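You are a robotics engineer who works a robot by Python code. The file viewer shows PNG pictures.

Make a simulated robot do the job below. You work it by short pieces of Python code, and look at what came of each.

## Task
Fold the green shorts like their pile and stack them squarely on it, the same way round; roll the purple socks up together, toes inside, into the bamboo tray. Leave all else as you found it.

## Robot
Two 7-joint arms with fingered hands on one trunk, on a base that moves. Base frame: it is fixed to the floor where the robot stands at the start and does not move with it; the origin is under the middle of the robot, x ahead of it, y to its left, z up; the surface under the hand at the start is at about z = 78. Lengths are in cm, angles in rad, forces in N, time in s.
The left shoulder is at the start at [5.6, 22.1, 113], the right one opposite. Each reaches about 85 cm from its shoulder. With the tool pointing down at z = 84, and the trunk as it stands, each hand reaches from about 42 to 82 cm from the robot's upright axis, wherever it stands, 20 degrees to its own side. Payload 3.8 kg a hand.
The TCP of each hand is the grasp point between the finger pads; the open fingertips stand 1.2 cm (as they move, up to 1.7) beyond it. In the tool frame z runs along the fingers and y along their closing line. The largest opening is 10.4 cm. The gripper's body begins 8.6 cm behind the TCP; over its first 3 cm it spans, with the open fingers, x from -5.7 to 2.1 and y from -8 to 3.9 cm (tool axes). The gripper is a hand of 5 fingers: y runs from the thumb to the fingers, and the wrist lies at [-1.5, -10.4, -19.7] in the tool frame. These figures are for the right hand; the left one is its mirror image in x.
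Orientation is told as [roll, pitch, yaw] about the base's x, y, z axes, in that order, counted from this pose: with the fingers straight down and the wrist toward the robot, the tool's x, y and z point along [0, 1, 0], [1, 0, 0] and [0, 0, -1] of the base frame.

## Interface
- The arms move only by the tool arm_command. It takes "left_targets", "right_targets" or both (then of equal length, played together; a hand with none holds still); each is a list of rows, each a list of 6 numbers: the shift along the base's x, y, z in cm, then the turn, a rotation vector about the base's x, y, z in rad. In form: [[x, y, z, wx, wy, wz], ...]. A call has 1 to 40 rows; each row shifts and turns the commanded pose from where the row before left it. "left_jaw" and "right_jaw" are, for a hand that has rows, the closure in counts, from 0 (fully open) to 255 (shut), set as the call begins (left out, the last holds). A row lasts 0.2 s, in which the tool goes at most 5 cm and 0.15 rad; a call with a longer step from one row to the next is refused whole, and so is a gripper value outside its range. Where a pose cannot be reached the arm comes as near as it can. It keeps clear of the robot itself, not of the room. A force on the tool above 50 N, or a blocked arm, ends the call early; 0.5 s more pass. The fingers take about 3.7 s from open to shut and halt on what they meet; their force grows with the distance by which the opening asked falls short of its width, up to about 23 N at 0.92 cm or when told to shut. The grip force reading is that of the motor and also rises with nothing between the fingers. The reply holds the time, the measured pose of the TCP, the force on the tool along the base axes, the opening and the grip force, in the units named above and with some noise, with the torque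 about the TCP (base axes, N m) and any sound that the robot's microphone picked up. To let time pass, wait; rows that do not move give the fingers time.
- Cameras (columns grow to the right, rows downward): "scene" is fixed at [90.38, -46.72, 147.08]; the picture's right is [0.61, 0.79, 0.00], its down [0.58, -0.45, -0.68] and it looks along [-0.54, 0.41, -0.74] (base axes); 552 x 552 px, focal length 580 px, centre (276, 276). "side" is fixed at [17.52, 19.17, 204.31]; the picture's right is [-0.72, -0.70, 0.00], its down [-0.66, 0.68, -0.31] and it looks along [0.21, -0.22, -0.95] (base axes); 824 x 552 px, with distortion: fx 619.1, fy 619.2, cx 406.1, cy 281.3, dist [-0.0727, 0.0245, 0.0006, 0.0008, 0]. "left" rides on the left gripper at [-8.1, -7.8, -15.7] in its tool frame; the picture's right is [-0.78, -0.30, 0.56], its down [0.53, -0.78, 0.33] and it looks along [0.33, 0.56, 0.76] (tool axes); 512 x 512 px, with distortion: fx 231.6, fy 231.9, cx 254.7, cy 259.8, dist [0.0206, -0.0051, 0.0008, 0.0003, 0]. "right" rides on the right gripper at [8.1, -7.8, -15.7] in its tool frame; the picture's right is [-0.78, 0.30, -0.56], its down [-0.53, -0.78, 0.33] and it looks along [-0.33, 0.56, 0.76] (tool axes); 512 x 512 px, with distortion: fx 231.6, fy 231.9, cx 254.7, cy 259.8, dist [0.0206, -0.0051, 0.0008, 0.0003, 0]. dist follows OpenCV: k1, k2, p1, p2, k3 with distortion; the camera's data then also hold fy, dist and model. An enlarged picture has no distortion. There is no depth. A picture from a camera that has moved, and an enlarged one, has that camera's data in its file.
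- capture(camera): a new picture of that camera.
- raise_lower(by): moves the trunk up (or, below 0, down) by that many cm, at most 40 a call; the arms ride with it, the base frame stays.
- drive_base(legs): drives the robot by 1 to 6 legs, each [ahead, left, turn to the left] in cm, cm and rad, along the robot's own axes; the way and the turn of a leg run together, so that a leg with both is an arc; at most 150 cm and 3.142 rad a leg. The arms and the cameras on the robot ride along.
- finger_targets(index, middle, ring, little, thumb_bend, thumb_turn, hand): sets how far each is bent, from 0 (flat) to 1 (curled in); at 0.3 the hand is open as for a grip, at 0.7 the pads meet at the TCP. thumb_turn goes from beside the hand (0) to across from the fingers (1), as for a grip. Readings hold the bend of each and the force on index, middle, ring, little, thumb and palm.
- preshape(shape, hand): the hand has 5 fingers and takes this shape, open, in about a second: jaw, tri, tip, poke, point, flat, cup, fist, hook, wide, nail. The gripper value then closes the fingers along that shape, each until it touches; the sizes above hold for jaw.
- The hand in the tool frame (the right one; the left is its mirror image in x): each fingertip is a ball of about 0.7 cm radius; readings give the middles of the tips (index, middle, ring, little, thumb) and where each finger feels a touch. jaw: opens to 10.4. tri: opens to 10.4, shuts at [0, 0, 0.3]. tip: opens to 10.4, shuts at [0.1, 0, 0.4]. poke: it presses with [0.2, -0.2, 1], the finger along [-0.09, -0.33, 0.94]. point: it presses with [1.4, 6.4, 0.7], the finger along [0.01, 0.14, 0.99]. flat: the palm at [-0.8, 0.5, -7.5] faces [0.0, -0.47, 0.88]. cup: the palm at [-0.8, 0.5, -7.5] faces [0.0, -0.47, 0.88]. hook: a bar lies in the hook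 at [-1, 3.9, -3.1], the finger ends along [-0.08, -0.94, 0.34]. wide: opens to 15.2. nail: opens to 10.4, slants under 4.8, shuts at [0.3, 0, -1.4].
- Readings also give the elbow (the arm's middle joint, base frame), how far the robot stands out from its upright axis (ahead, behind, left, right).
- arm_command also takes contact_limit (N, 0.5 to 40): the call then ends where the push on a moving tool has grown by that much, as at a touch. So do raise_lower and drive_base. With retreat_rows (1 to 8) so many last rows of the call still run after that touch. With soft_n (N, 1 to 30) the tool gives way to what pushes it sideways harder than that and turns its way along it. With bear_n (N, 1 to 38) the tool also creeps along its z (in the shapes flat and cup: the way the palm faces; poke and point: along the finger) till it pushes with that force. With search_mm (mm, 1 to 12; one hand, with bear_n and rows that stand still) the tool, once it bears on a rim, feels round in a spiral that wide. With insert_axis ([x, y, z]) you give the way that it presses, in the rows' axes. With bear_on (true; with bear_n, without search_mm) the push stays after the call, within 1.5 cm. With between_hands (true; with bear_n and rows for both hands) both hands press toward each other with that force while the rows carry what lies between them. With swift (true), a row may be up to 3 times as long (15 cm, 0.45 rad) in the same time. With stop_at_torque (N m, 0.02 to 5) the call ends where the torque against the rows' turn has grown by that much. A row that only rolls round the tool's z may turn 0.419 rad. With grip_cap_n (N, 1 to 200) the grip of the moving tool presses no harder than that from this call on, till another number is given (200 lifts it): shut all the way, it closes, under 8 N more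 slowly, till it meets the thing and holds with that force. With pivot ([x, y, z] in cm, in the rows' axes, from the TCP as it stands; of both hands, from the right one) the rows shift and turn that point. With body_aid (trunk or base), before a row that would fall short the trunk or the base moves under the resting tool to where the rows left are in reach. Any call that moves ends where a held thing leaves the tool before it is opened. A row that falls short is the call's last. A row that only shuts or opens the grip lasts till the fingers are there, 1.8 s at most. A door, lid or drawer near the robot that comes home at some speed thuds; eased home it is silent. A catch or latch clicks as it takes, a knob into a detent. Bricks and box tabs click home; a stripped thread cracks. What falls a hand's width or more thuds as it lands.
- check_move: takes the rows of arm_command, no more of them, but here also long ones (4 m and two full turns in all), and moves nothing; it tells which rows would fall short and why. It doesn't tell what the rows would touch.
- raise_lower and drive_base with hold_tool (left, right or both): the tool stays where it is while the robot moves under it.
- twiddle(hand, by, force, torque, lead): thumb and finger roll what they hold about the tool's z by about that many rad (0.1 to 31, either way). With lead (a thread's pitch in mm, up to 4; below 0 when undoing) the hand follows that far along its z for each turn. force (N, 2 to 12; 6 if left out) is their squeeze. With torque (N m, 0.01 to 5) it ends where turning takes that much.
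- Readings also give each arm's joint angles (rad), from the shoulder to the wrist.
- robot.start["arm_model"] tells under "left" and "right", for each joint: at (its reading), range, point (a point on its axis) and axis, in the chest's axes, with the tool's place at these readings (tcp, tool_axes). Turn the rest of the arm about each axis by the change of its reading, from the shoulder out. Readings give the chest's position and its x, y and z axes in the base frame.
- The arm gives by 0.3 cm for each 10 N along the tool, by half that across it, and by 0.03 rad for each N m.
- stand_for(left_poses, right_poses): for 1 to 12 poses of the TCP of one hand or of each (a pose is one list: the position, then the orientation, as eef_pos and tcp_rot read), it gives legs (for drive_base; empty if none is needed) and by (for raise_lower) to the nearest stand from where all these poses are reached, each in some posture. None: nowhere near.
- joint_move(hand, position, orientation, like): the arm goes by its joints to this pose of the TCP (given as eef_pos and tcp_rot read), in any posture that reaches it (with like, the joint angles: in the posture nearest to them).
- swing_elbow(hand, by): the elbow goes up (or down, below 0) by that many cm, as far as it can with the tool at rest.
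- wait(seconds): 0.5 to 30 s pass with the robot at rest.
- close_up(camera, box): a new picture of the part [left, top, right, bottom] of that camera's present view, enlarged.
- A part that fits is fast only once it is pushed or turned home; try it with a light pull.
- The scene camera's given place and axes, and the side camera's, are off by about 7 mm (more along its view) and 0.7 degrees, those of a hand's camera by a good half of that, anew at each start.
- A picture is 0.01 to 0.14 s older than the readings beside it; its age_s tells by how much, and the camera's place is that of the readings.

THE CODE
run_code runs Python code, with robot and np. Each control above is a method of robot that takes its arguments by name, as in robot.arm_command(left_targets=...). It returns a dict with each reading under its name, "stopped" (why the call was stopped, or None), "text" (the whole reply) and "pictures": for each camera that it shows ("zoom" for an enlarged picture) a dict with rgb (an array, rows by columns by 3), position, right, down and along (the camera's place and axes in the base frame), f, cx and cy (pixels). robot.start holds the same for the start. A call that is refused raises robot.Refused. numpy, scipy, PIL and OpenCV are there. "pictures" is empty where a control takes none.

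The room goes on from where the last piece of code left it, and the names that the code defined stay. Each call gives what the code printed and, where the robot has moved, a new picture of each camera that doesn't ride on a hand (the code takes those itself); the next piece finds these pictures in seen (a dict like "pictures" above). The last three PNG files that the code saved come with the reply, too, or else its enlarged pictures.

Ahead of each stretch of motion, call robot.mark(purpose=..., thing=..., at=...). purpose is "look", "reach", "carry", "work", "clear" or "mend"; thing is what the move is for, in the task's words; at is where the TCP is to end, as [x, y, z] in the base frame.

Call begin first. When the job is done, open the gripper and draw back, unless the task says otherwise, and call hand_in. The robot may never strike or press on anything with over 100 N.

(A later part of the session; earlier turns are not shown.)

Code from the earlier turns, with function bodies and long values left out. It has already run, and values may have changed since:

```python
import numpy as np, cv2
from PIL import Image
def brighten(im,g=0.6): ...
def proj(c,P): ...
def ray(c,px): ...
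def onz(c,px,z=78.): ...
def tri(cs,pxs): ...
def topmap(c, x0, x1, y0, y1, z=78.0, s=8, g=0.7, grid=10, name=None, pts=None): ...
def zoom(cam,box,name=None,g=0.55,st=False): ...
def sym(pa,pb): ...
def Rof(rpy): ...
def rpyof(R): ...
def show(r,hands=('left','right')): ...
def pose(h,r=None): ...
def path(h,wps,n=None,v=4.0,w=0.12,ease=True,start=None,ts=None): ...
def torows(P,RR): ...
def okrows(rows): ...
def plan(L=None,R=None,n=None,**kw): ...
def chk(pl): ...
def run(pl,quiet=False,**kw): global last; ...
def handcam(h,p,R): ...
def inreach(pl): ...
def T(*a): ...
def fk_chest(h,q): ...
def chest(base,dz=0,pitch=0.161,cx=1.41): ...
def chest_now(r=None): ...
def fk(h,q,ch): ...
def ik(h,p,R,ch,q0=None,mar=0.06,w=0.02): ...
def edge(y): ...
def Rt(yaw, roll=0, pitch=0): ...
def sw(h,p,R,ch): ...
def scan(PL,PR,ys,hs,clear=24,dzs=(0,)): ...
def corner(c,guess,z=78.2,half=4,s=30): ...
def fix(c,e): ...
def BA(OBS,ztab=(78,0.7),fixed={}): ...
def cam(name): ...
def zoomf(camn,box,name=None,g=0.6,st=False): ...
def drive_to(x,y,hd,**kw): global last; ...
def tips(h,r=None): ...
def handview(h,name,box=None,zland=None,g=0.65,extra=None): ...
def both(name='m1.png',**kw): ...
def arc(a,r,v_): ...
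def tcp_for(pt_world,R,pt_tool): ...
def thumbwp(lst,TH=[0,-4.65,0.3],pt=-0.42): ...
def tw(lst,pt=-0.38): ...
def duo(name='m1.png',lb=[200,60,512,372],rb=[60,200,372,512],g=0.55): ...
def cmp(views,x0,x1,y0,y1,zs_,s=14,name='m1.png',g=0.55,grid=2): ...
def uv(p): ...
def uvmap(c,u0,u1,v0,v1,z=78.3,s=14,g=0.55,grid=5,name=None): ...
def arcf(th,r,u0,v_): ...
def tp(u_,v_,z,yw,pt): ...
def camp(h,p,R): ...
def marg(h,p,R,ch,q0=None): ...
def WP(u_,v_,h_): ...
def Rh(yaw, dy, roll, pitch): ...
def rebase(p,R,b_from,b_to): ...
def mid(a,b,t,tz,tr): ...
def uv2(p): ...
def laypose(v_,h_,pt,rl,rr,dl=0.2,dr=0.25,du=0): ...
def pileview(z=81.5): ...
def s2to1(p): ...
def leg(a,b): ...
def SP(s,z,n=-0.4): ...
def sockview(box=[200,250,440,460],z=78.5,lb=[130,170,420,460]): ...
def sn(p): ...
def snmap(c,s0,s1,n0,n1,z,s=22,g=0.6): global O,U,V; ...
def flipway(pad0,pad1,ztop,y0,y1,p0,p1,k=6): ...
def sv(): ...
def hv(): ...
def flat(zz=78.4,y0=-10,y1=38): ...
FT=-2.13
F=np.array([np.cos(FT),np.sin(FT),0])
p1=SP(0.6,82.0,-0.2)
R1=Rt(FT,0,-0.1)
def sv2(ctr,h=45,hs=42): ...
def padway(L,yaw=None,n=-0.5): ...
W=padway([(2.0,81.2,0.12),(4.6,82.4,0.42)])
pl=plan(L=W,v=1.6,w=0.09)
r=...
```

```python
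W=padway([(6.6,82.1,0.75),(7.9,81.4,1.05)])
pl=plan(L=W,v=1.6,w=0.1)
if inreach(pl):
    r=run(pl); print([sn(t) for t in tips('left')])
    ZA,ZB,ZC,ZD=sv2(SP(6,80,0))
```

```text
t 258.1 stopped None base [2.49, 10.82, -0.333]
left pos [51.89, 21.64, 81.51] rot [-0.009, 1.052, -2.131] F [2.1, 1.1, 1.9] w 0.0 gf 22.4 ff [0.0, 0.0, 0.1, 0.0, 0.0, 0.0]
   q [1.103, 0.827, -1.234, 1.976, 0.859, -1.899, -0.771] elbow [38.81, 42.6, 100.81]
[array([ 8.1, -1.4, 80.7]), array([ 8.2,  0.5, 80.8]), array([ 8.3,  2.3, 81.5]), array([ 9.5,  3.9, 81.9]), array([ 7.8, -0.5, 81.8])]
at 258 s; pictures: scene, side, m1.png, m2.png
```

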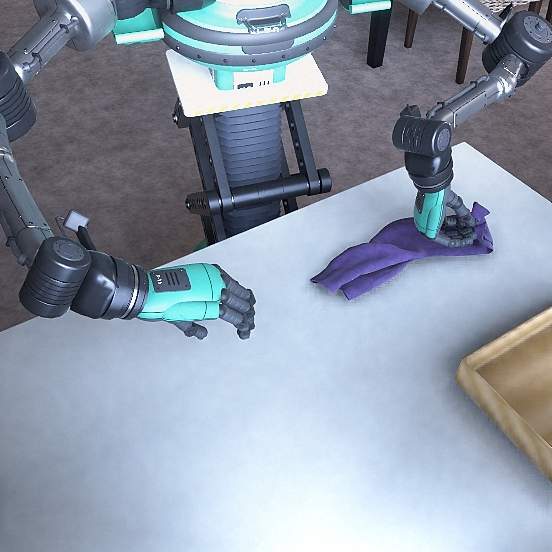

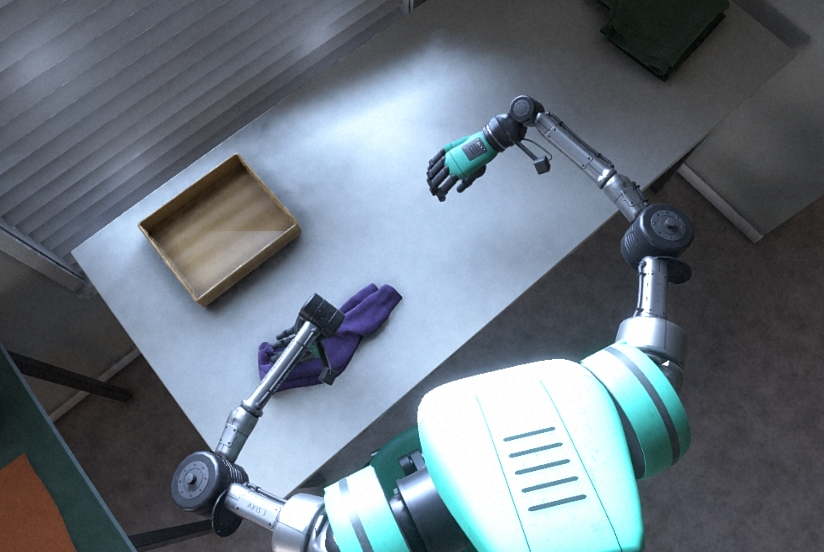

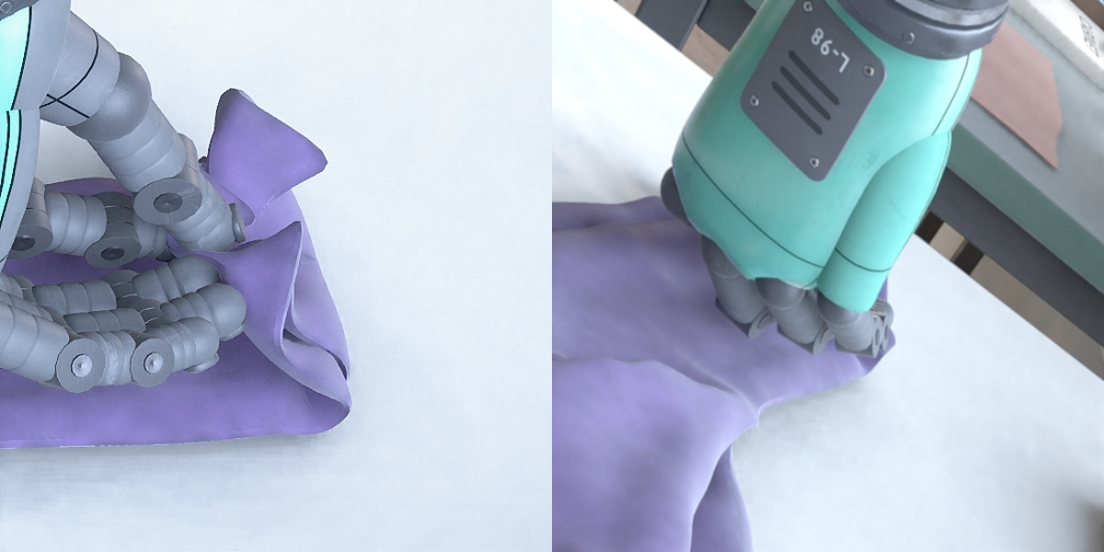

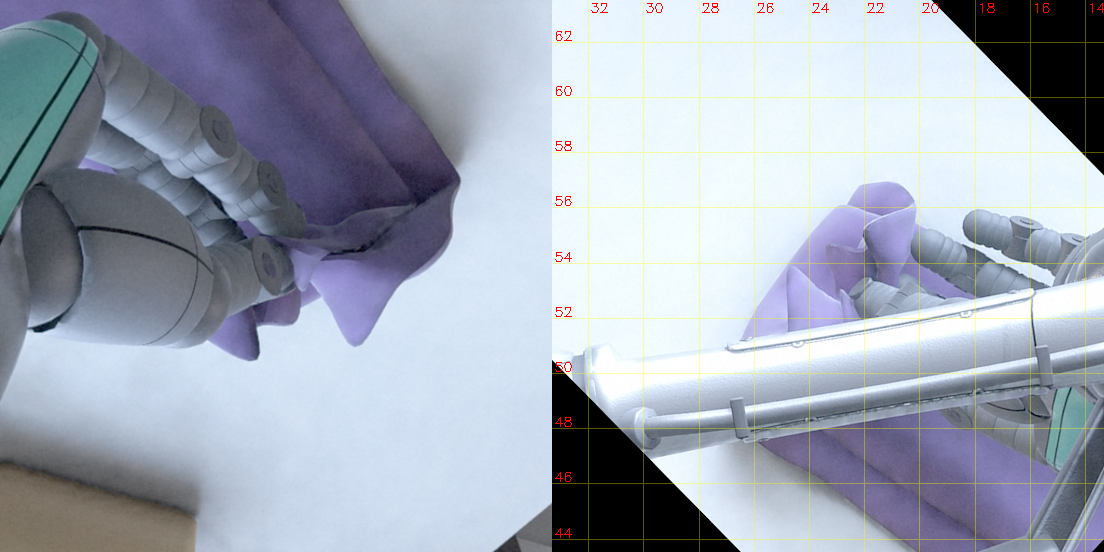

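```python
p,R_=pose('left')
robot.mark(purpose='clear',thing='purple socks',at=[float(x) for x in p+3.6*F+[0,0,3.8]])
pl=plan(L=[(p+1.0*F+[0,0,0.7],R_)],n=4,ease=False)
pl2=plan(L=[(p+2.8*F+[0,0,1.1],R_),(p+3.6*F+[0,0,3.8],Rt(FT,0,0.8))],v=1.8,start=(p+1.0*F+[0,0,0.7],R_))
pl['left_targets']+=pl2['left_targets']
if inreach(pl):
    r=run(pl,left_jaw=195); print([sn(t) for t in tips('left')])
    ZA,ZB,ZC,ZD=sv2(SP(6,80,0))
```

```text
t 260.4 stopped None base [2.49, 10.82, -0.333]
left pos [49.96, 18.67, 85.4] rot [0.003, 0.796, -2.135] F [1.2, 0.9, 1.5] w 2.44 gf 0.0 ff [0.0, 0.0, 0.0, 0.0, 0.0, 0.0]
   q [1.236, 0.901, -1.204, 2.049, 1.182, -1.787, -0.744] elbow [39.5, 44.02, 104.08]
[array([12.9, -1.2, 83.7]), array([12.9,  0.4, 83.7]), array([13.2,  2.2, 83.9]), array([14.2,  3.7, 84.7]), array([10.2, -0.5, 86.6])]
at 260 s; pictures: scene, side, m1.png, m2.png
```

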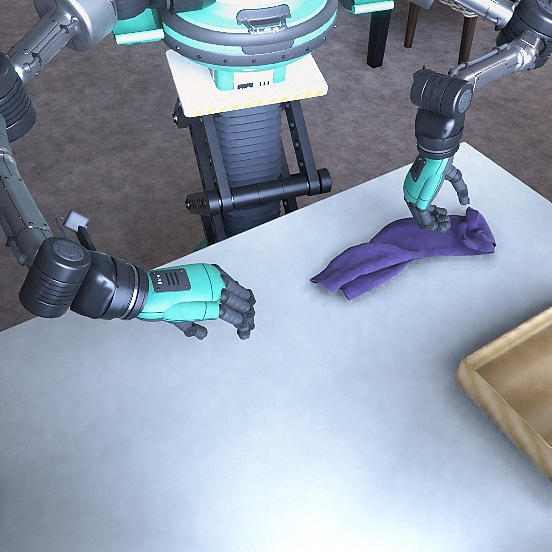

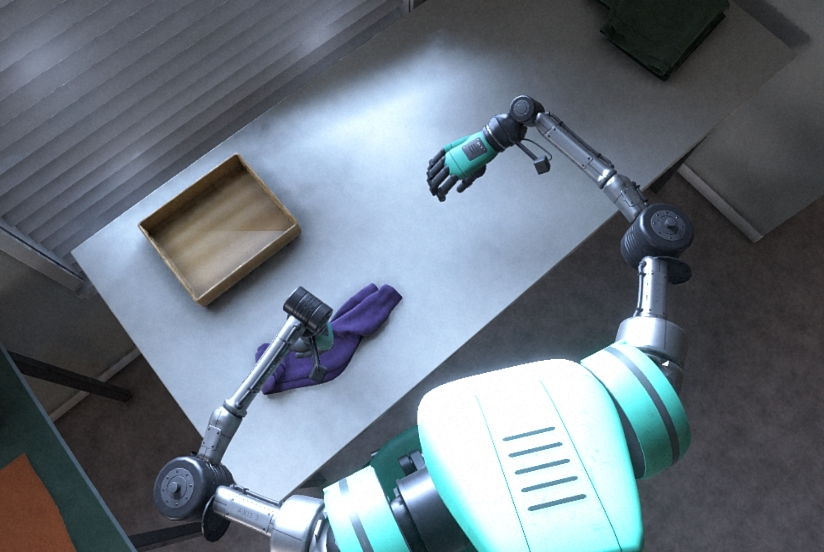

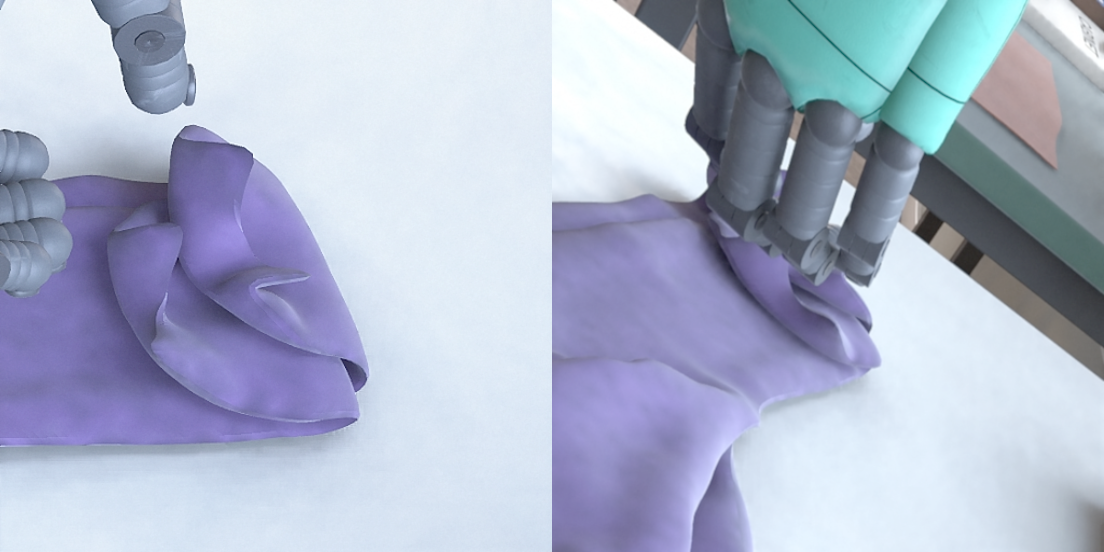

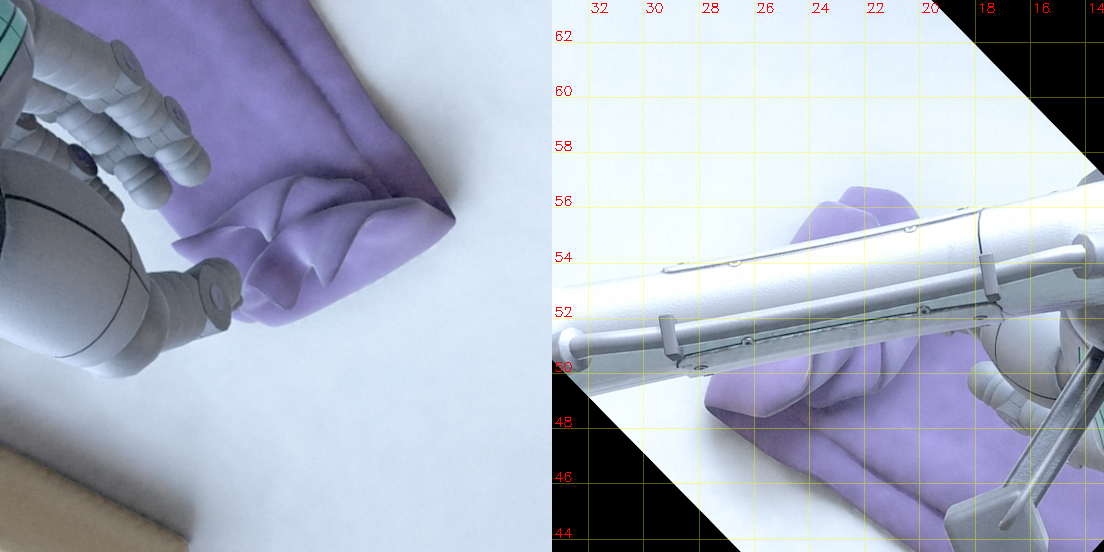

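```python
k=512/552
def TT(pa_,pc_): 
    p,e=T(ZA,pa_,ZC,(pc_[0]*k,pc_[1]*k)); return sn(p),e
print('lower near horn',TT((253,150),(328,287)))
print('lower far horn',TT((310,275),(293,308)))
print('upper near horn',TT((182,228),(272,238)))
print('upper far horn',TT((163,300),(173,243)))
print('lower near shoulder',TT((185,127),(410,199)))
print('upper front near',TT((110,235),(305,178)))
a=zoomf('scene',[450,200,505,255]); Lf=cam('left'); u=proj(Lf,SP(6.5,80,-0.5)); c=zoomf('left',[u[0]-62,u[1]-62,u[0]+62,u[1]+62])
Image.fromarray(np.hstack([brighten(a['rgb'],0.7),cv2.resize(brighten(c['rgb'],0.5),(552,552))])).save('m1.png')
Image.fromarray(np.hstack([snmap(c,0,13,-8,7,78.6,s=40,g=0.5),snmap(a,0,13,-8,7,78.6,s=40,g=0.7)])).save('m2.png')
```

```text
lower near horn (array([ 6.4, -2.3, 82.5]), [[7.0, -3.0], [-3.0, -5.0]])
lower far horn (array([ 5. ,  0.1, 80.3]), [[8.0, -4.0], [-3.0, -5.0]])
upper near horn (array([ 8.2, -1.2, 80.9]), [[6.0, -2.0], [-2.0, -4.0]])
upper far horn (array([10. ,  1.9, 81.3]), [[-3.0, 0.0], [1.0, 1.0]])
lower near shoulder (array([ 6.5, -6. , 80.1]), [[5.0, -2.0], [-2.0, -3.0]])
upper front near (array([ 8.9, -3.1, 78.9]), [[11.0, -3.0], [-3.0, -6.0]])
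at 260 s; pictures: m1.png, m2.png
```

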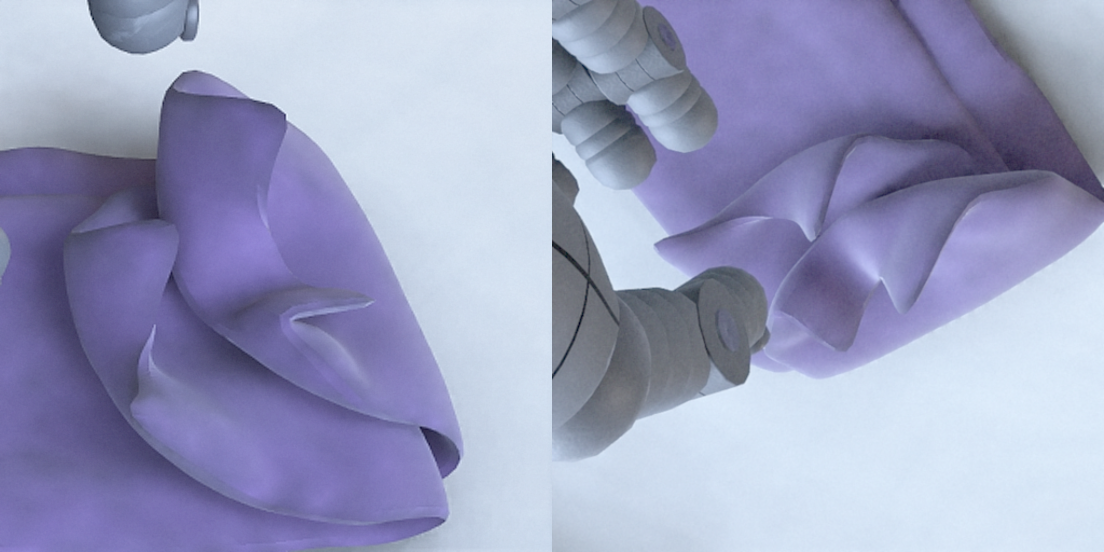

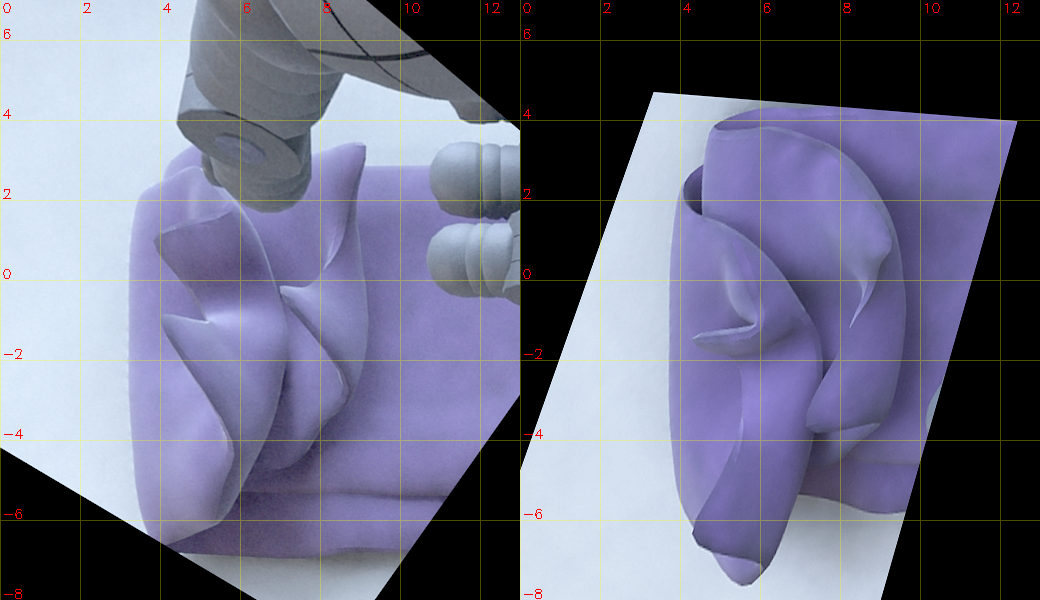

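```python
n2=-1.7; Ra=Rt(FT,0,-0.33)
wp=[(SP(5.5,85.7,-1.1),Rt(FT,0,0.25)),(SP(0.5,83.7,n2),Rt(FT,0,-0.28)),(SP(0.1,81.0,n2),Ra),(SP(1.2,80.2,n2),Ra),(SP(5.2,80.15,n2),Ra)]
pl=plan(L=wp,v=1.8,w=0.12); print(len(pl['left_targets']))
if inreach(pl):
    robot.mark(purpose='reach',thing='purple socks, folded toe end',at=[float(x) for x in wp[-1][0]])
    r=run(pl,left_jaw=140); print([sn(t) for t in tips('left')])
    ZA,ZB,ZC,ZD=sv2(SP(7,80,-1))
```

```text
18
t 264.3 stopped None base [2.49, 10.82, -0.333]
left pos [52.51, 24.94, 80.06] rot [-0.002, -0.323, -2.129] F [-0.3, -1.0, 0.5] w 4.52 gf 0.1 ff [0.0, 0.0, 0.0, 0.0, 0.8, 0.0]
   q [0.86, 1.164, -0.927, 1.424, 2.26, -1.48, -1.775] elbow [33.28, 51.1, 103.5]
[array([ 8.2, -2.3, 80.7]), array([ 8.2, -0.6, 80.6]), array([ 8.1,  1.1, 81. ]), array([ 8. ,  2.5, 82.2]), array([ 2.3, -1.7, 78.8])]
at 264 s; pictures: scene, side, m1.png, m2.png
```

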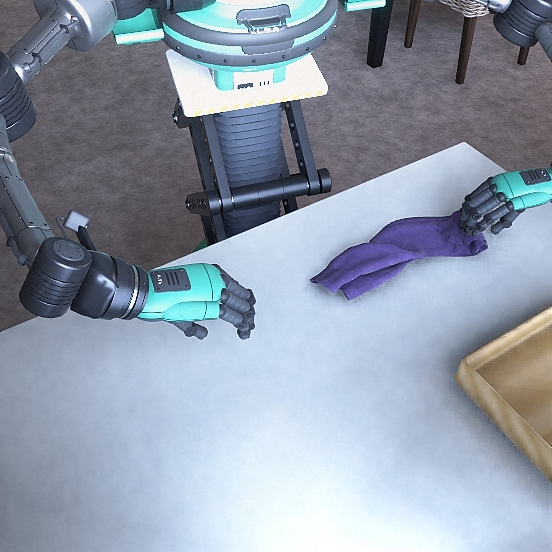

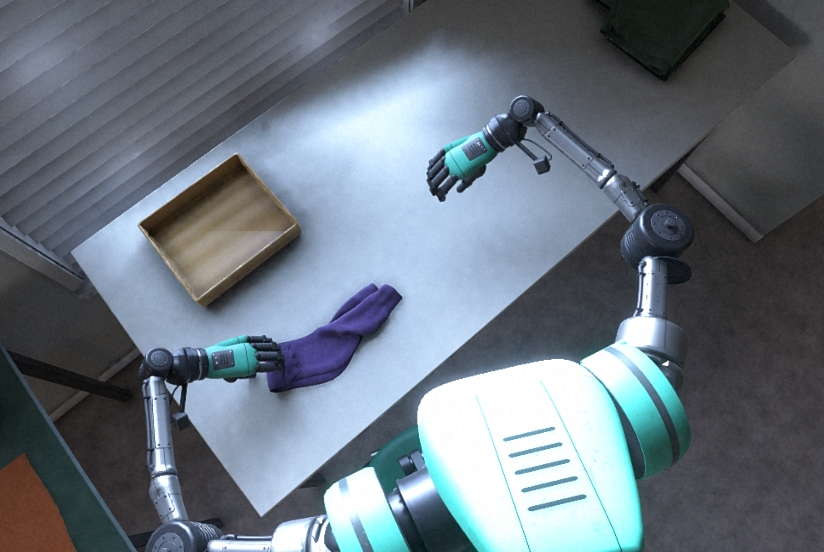

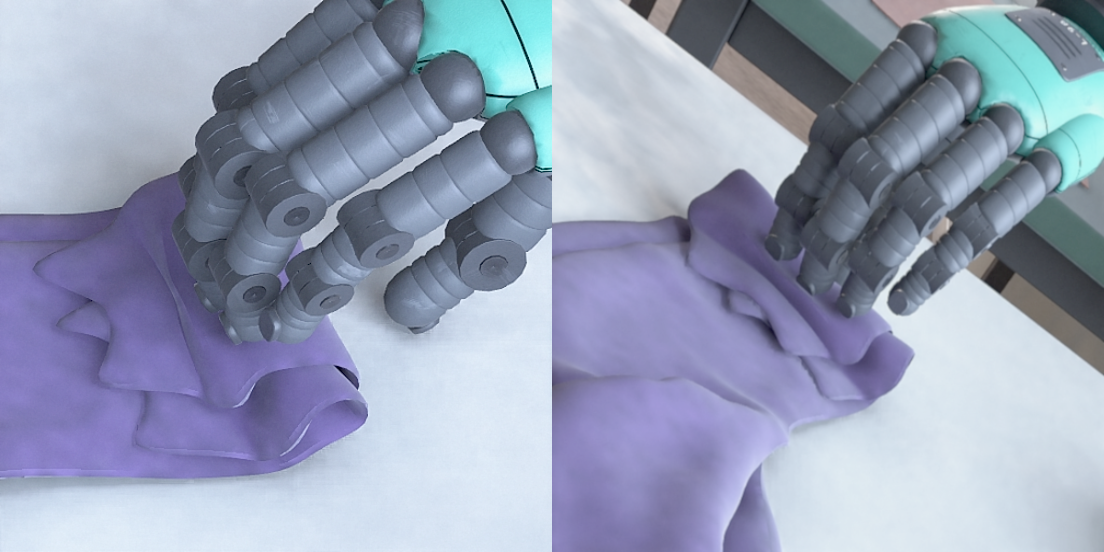

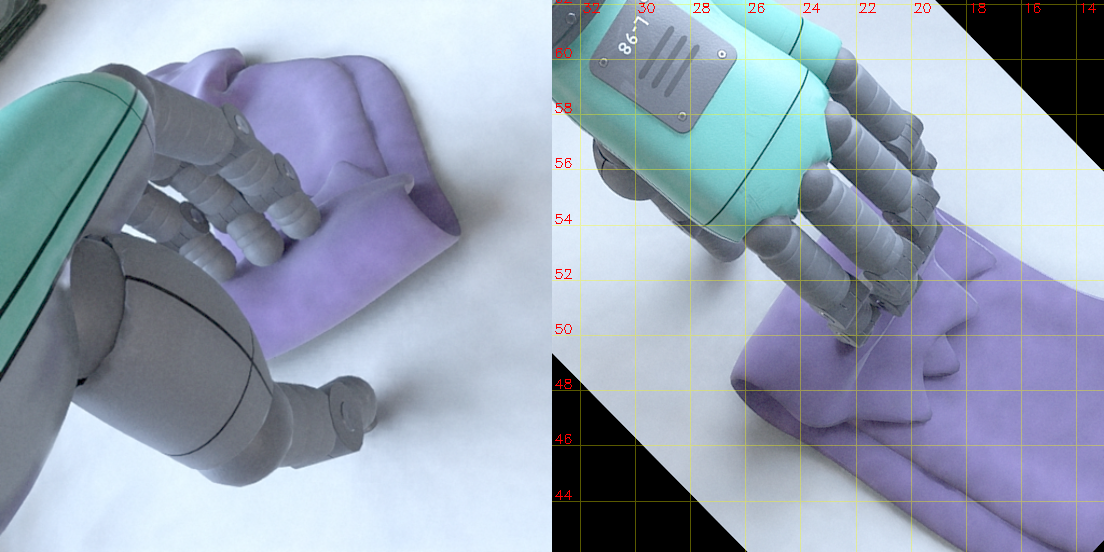

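```python
Image.fromarray(np.hstack([snmap(ZC,0,15,-8,7,78.8,s=30,g=0.5),snmap(ZA,0,15,-8,7,78.8,s=30,g=0.7),snmap(ZD,0,15,-8,7,78.8,s=30,g=0.5)])).save('m2.png')
```

```text
at 264 s; pictures: m2.png
```

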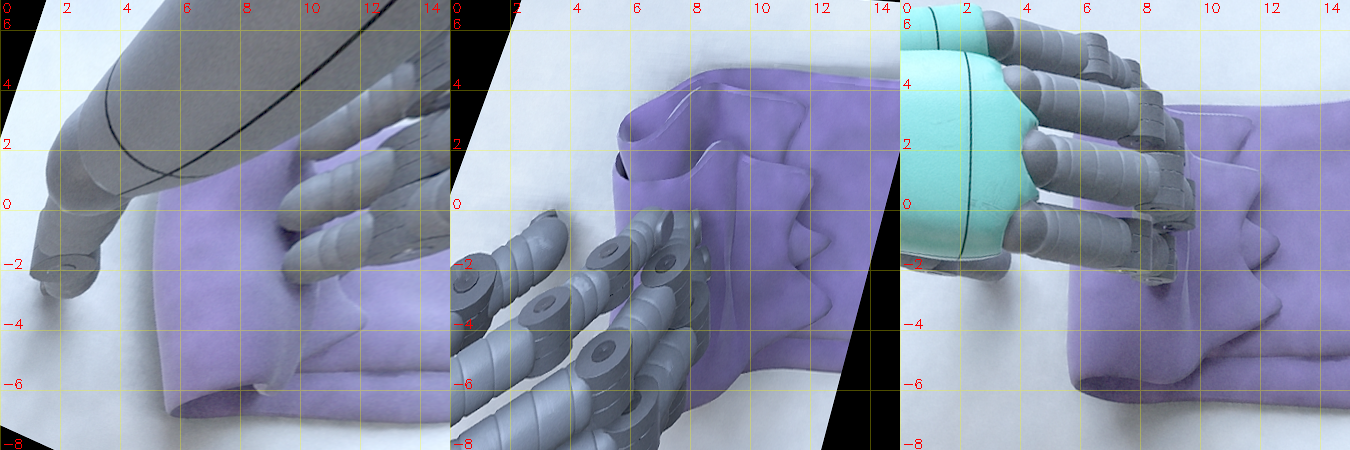

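```python
Rb2=Rt(FT,0,-0.55); n2=-1.5
pb=tcp_for(SP(6.3,78.75,n2),Rb2,[0,-0.8,0.3]); print(sn(pb))
robot.mark(purpose='reach',thing='purple socks, folded toe end',at=[float(x) for x in pb])
pl=plan(L=[(pb,Rb2)],n=7,ease=False)
pl['left_targets']+= [[0.]*6]*3
if inreach(pl):
    r=run(pl,left_jaw=255)
    print([sn(t) for t in tips('left')])
    ZA,ZB,ZC,ZD=sv2(SP(8,80,-1))
    Image.fromarray(np.hstack([snmap(ZC,0,15,-8,7,78.8,s=30,g=0.5),snmap(ZA,0,15,-8,7,78.8,s=30,g=0.7),snmap(ZD,0,15,-8,7,78.8,s=30,g=0.5)])).save('m3.png')
```

```text
[ 6.8 -1.5 79.4]
t 266.9 stopped None base [2.49, 10.81, -0.333]
left pos [51.8, 23.38, 79.67] rot [0.005, -0.553, -2.129] F [-0.3, -1.0, 3.8] w 0.0 gf 22.7 ff [0.0, 0.0, 0.0, 0.0, 1.8, 0.0]
   q [0.803, 1.068, -0.892, 1.265, 2.416, -1.58, -1.883] elbow [33.7, 49.5, 101.1]
[array([ 7.6, -2.2, 79.6]), array([ 7.4, -0.4, 79.5]), array([ 6.8,  1.3, 79.6]), array([ 6.4,  2.9, 80.9]), array([ 6. , -1.5, 78.8])]
at 268 s; pictures: scene, side, m1.png, m2.png, m3.png
```

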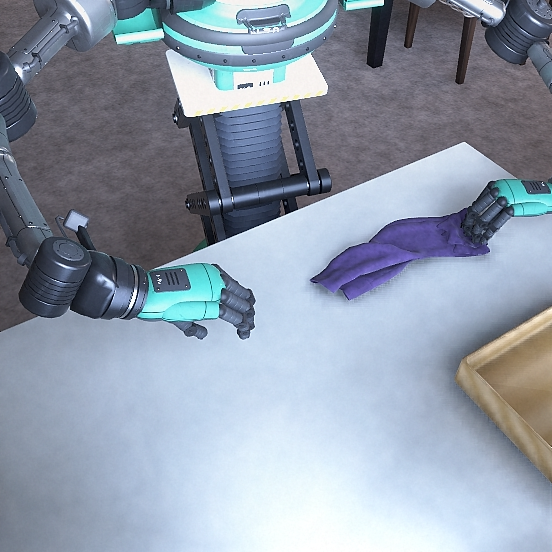

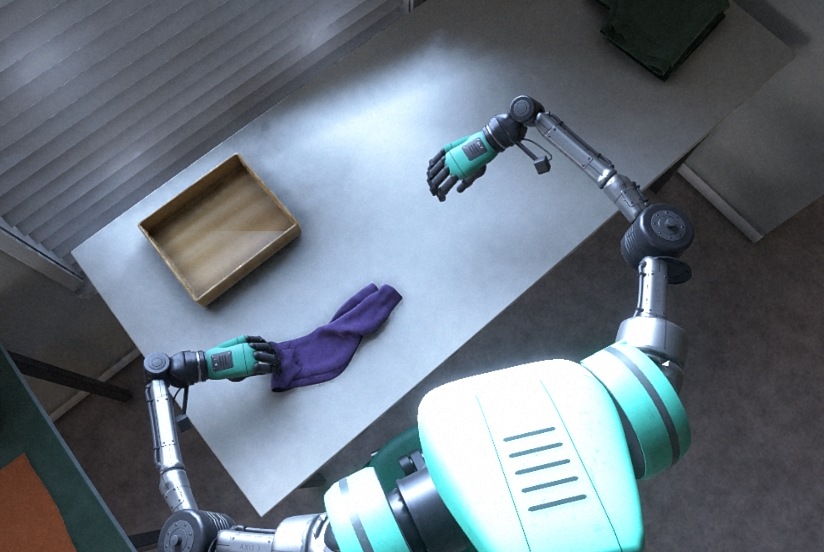

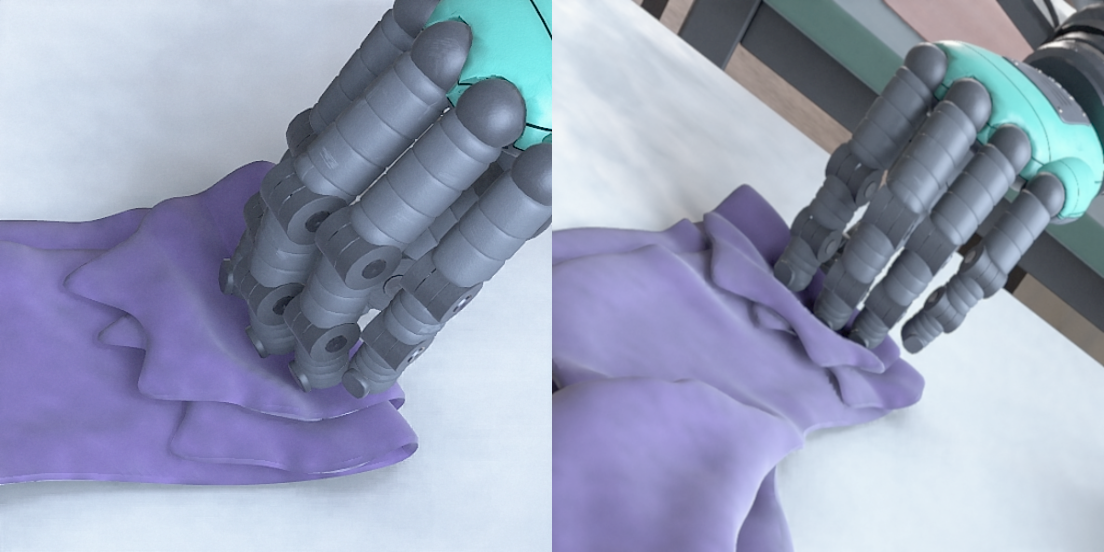

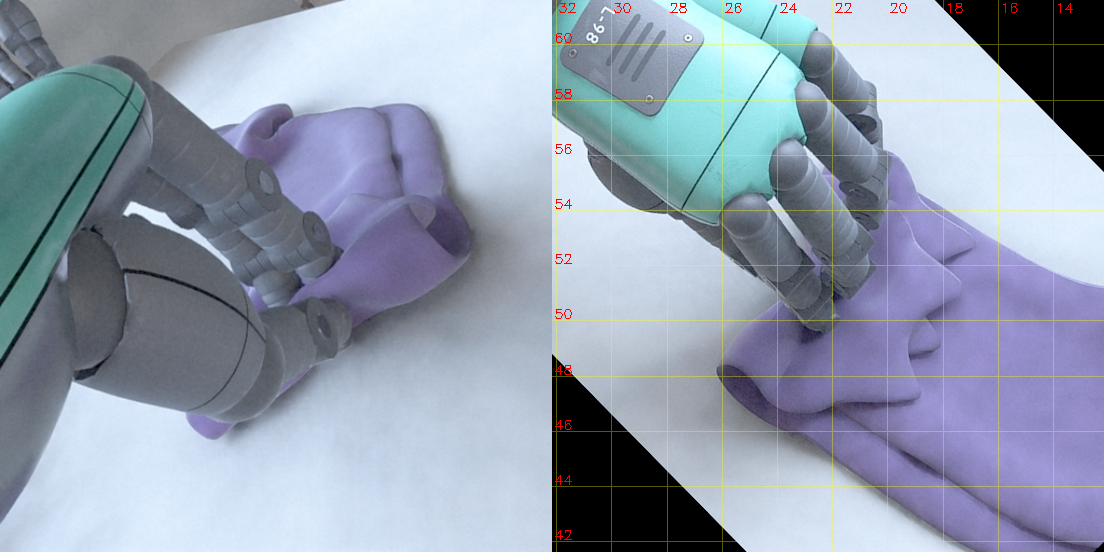

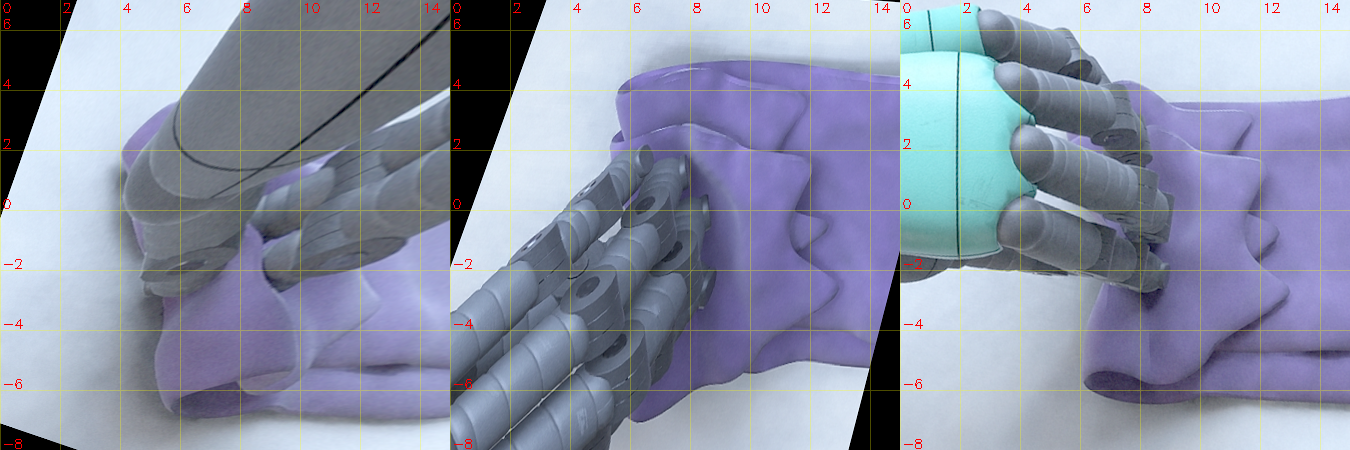

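```python
W=padway([(7.8,81.8,-0.15),(10.0,83.6,0.3),(11.5,83.8,0.55)],n=-1.3)
robot.mark(purpose='work',thing='purple socks, rolling from the toes',at=[float(x) for x in SP(15.2,81.7,-1.0)])
pl=plan(L=W,v=1.8,w=0.11)
if inreach(pl):
    r=run(pl); print([sn(t) for t in tips('left')])
    ZA,ZB,ZC,ZD=sv2(SP(11.5,80.5,-1))
```

```text
t 271.3 stopped None base [2.49, 10.82, -0.333]
left pos [49.42, 19.15, 83.88] rot [-0.007, 0.548, -2.131] F [0.8, 0.5, 0.9] w 0.0 gf 23.0 ff [0.0, 0.0, 0.0, 0.0, 0.1, 0.0]
   q [1.148, 1.03, -1.117, 2.033, 1.365, -1.587, -0.867] elbow [37.2, 47.4, 104.51]
[array([12. , -2.1, 83.1]), array([11.7, -0.4, 83.2]), array([11.6,  1.5, 83.9]), array([12.6,  3.1, 84.8]), array([10.7, -1.5, 84.2])]
at 271 s; pictures: scene, side, m1.png, m2.png
```

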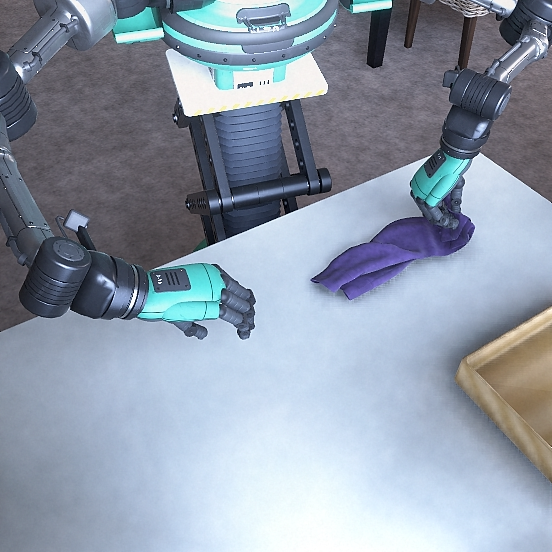

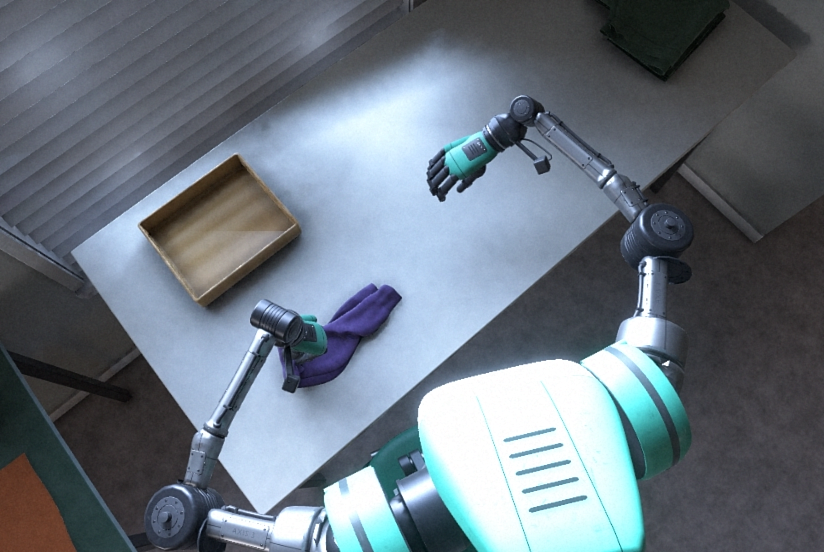

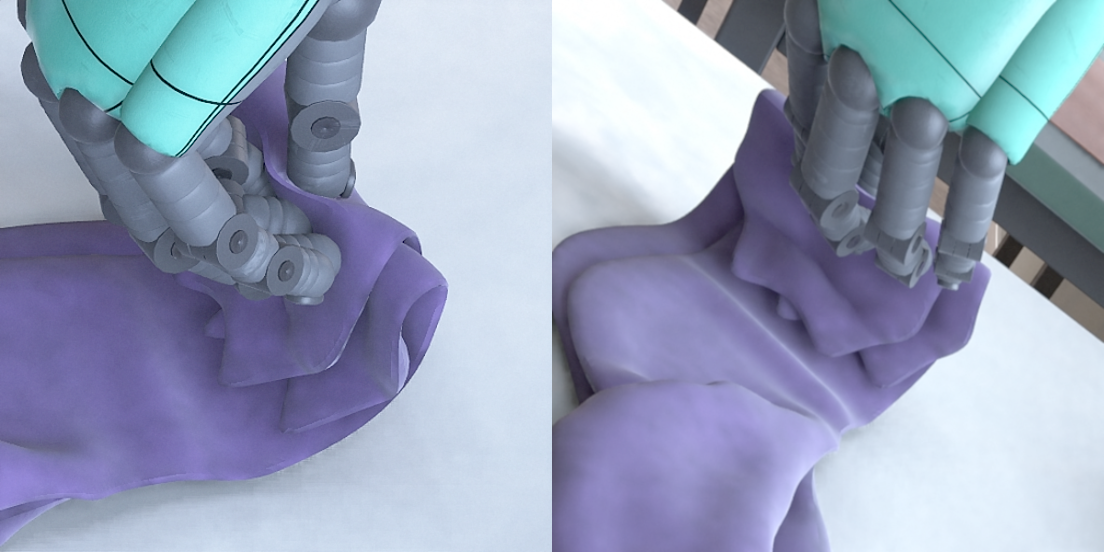

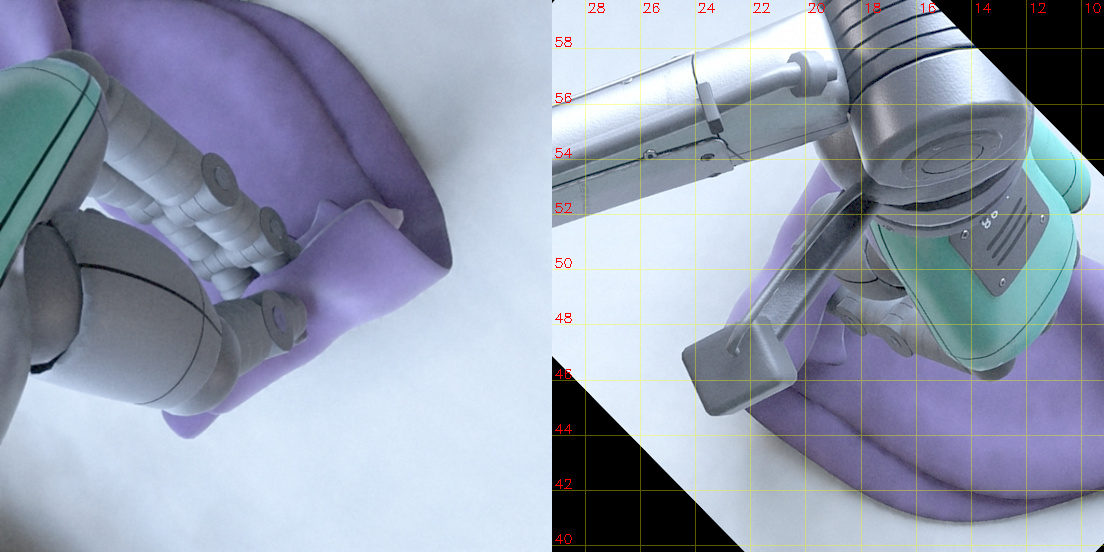

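```python
def TB(pa_,pb_): 
    p,e=T(ZA,pa_,ZB,((pb_[0]-552)*k,pb_[1]*k)); return sn(p),e
for nm,a_,b_ in (('low far',(220,385),(832,355)),('up far',(283,430),(883,388)),('up near',(206,335),(785,318)),('low near',(180,283),(737,275))):
    print(nm,TB(a_,b_),[sn(onz(ZA,a_,z_)).tolist() for z_ in (78.5,79.5,80.5)])
p,e=T(ZA,(180,283),ZC,(320*k,201*k)); print('low near',sn(p),e)
# check of the triangulation on the little fingertip
t=tips('left')[3]; print(sn(t),proj(ZA,t),proj(ZB,t)/k+[552,0])
```

```text
low far (array([13.3,  1.1, 79.1]), [[0.0, -5.0], [0.0, 3.0]]) [[13.1, 0.6, 78.5], [13.6, 1.6, 79.5], [14.1, 2.6, 80.5]]
up far (array([12.2,  2.9, 79.1]), [[-0.0, -3.0], [0.0, 2.0]]) [[11.9, 2.4, 78.5], [12.4, 3.4, 79.5], [12.9, 4.3, 80.5]]
up near (array([13.1, -1.1, 78.8]), [[-0.0, -4.0], [0.0, 3.0]]) [[12.9, -1.2, 78.5], [13.4, -0.2, 79.5], [13.9, 0.8, 80.5]]
low near (array([13.2, -3.3, 78.7]), [[-0.0, -6.0], [0.0, 4.0]]) [[13.1, -3.3, 78.5], [13.6, -2.2, 79.5], [14.1, -1.2, 80.5]]
low near [13.  -3.3 78.4] [[2.0, 0.0], [-0.0, -1.0]]
[12.6  3.1 84.8] [322.95908147 267.01769496] [966.16760639 265.37401562]
at 271 s; pictures: none, as the robot has not moved
```

```python
W=padway([(13.3,84.1,0.76,FT+0.03,-1.2),(14.9,83.3,0.95,FT+0.08,-1.0),(15.4,81.9,1.05,FT+0.12,-0.9)])
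pl=plan(L=W,v=1.3,w=0.1)
if inreach(pl):
    r=run(pl); print([sn(t) for t in tips('left')])
    ZA,ZB,ZC,ZD=sv2(SP(14,80,-1))
```

```text
t 273.4 stopped None base [2.49, 10.82, -0.333]
left pos [47.66, 15.54, 82.08] rot [0.007, 1.049, -2.004] F [2.3, 0.5, 1.8] w 0.0 gf 22.9 ff [0.1, 0.1, 0.1, 0.1, 0.0, 0.0]
   q [1.377, 0.654, -1.532, 1.927, 1.079, -1.871, -0.417] elbow [42.41, 36.91, 104.2]
[array([15.5, -1.7, 81.3]), array([15.3, -0. , 81.5]), array([15.3,  1.9, 82.1]), array([16.4,  3.6, 82.5]), array([15. , -1. , 82.7])]
at 274 s; pictures: scene, side, m1.png, m2.png
```

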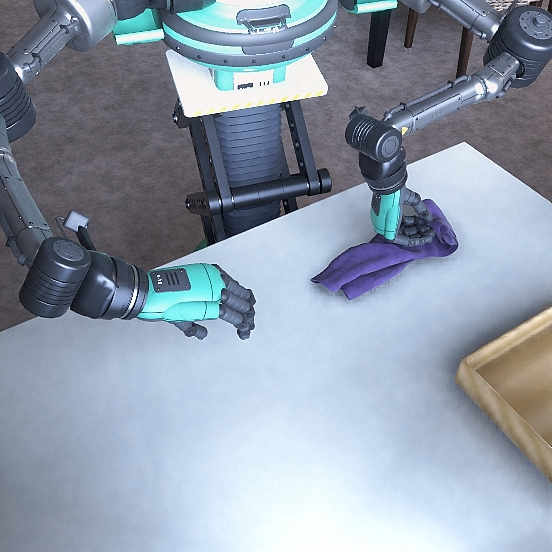

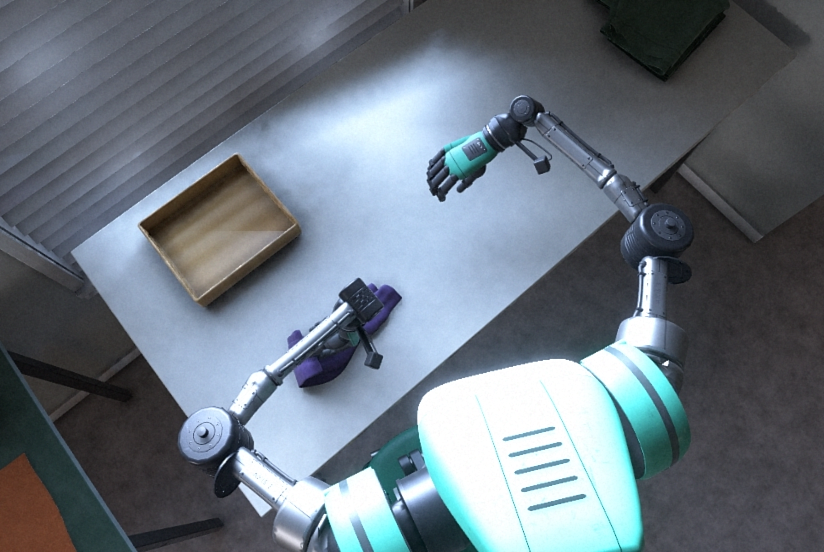

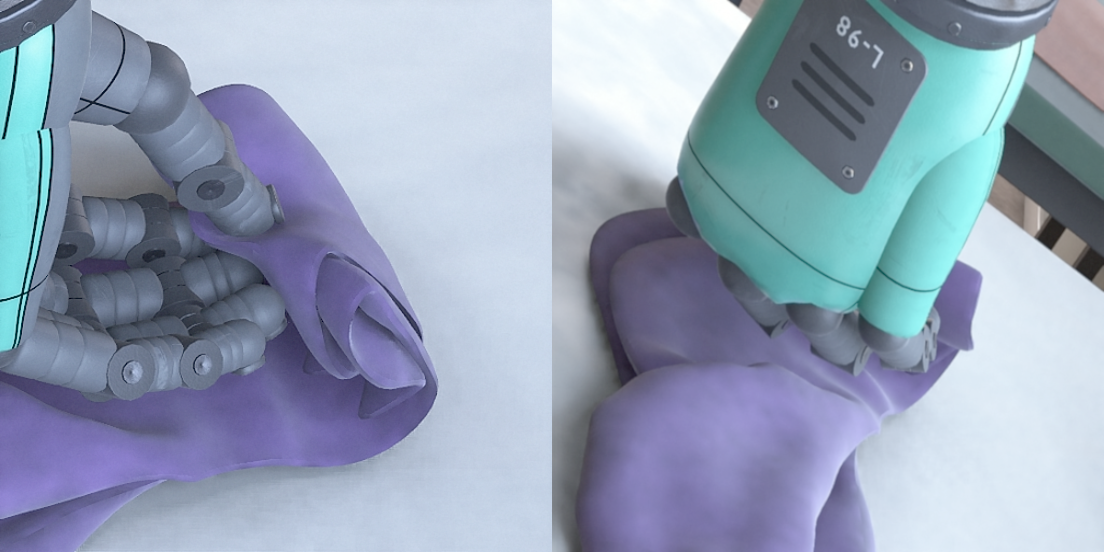

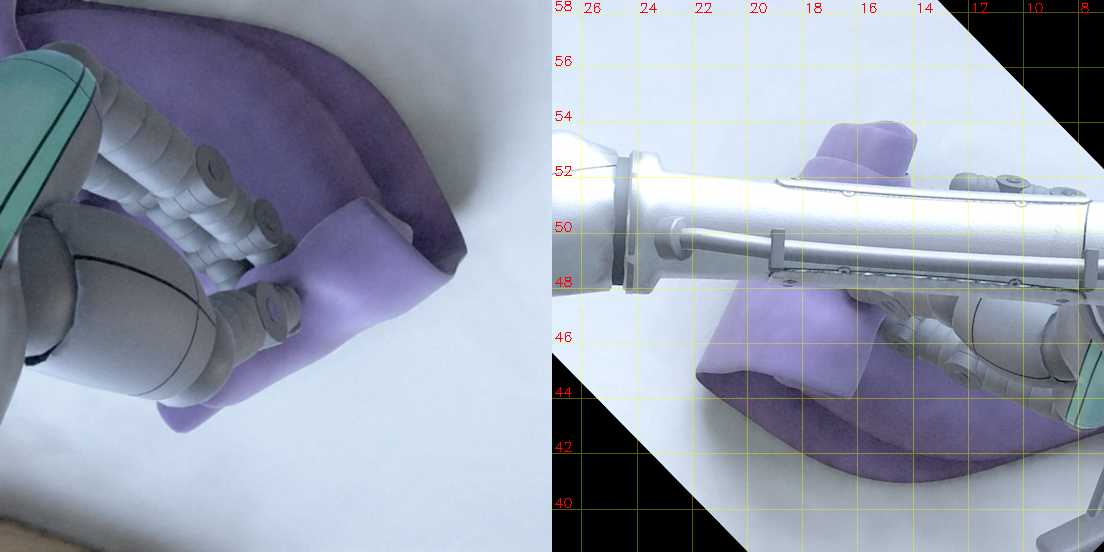

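```python
a=zoomf('scene',[422,218,466,262]); Image.fromarray(cv2.resize(brighten(a['rgb'],0.6),(828,828),interpolation=cv2.INTER_CUBIC)).save('m1.png')
print([sn(onz(ZA,(362,415),z_)).tolist() for z_ in (78.5,79,79.5)])
```

```text
[[12.5, 2.5, 78.5], [12.7, 3.0, 79.0], [13.0, 3.5, 79.5]]
at 277 s; pictures: m1.png
```

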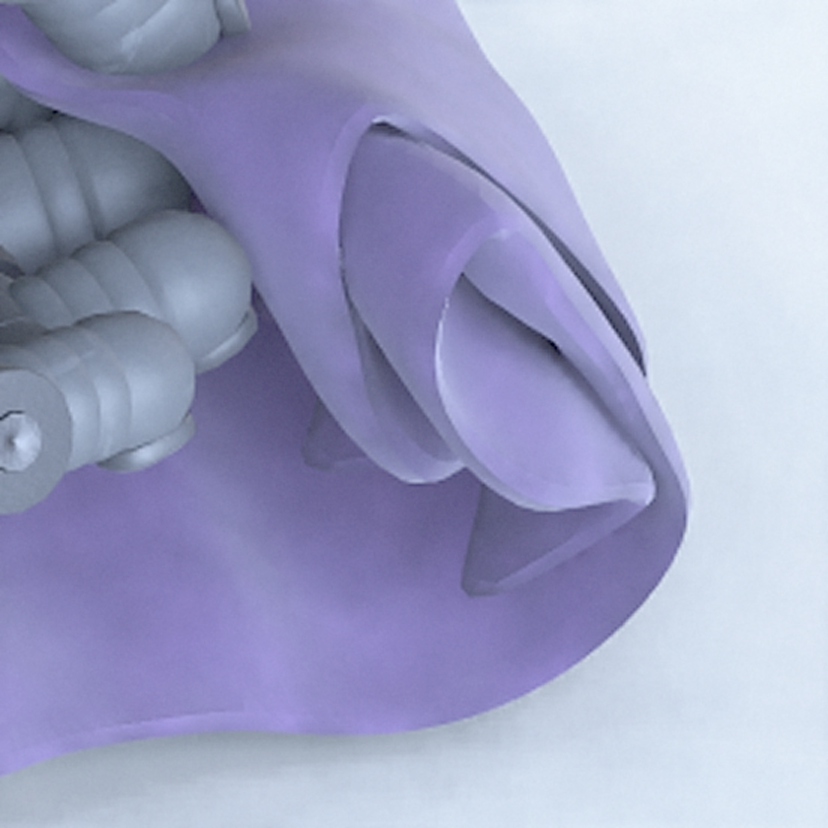

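```python
W=padway([(16.6,82.7,1.0,FT+0.12,-0.8),(18.0,82.3,1.0,FT+0.12,-0.6)])
robot.mark(purpose='work',thing='purple socks, tucking the toe tips under',at=[float(x) for x in W[-1][0]])
pl=plan(L=W,v=1.0,w=0.1)
if inreach(pl):
    r=run(pl); print([sn(t) for t in tips('left')])
    ZA,ZB,ZC,ZD=sv2(SP(15,80,-1))
    a=zoomf('scene',[412,218,456,262]); Image.fromarray(cv2.resize(brighten(a['rgb'],0.6),(828,828),interpolation=cv2.INTER_CUBIC)).save('m3.png')
```

```text
t 278.8 stopped None base [2.49, 10.81, -0.333]
left pos [46.47, 13.29, 82.47] rot [-0.014, 1.002, -2.021] F [2.1, 0.9, 1.9] w 0.0 gf 23.2 ff [0.0, 0.0, 0.1, 0.0, 0.0, 0.1]
   q [1.475, 0.606, -1.62, 1.911, 1.189, -1.796, -0.36] elbow [43.31, 35.3, 106.31]
[array([18.1, -1.5, 81.7]), array([17.8,  0.2, 81.9]), array([17.9,  2.1, 82.5]), array([18.9,  3.8, 82.9]), array([17.5, -0.8, 83.1])]
at 279 s; pictures: scene, side, m1.png, m2.png, m3.png
```

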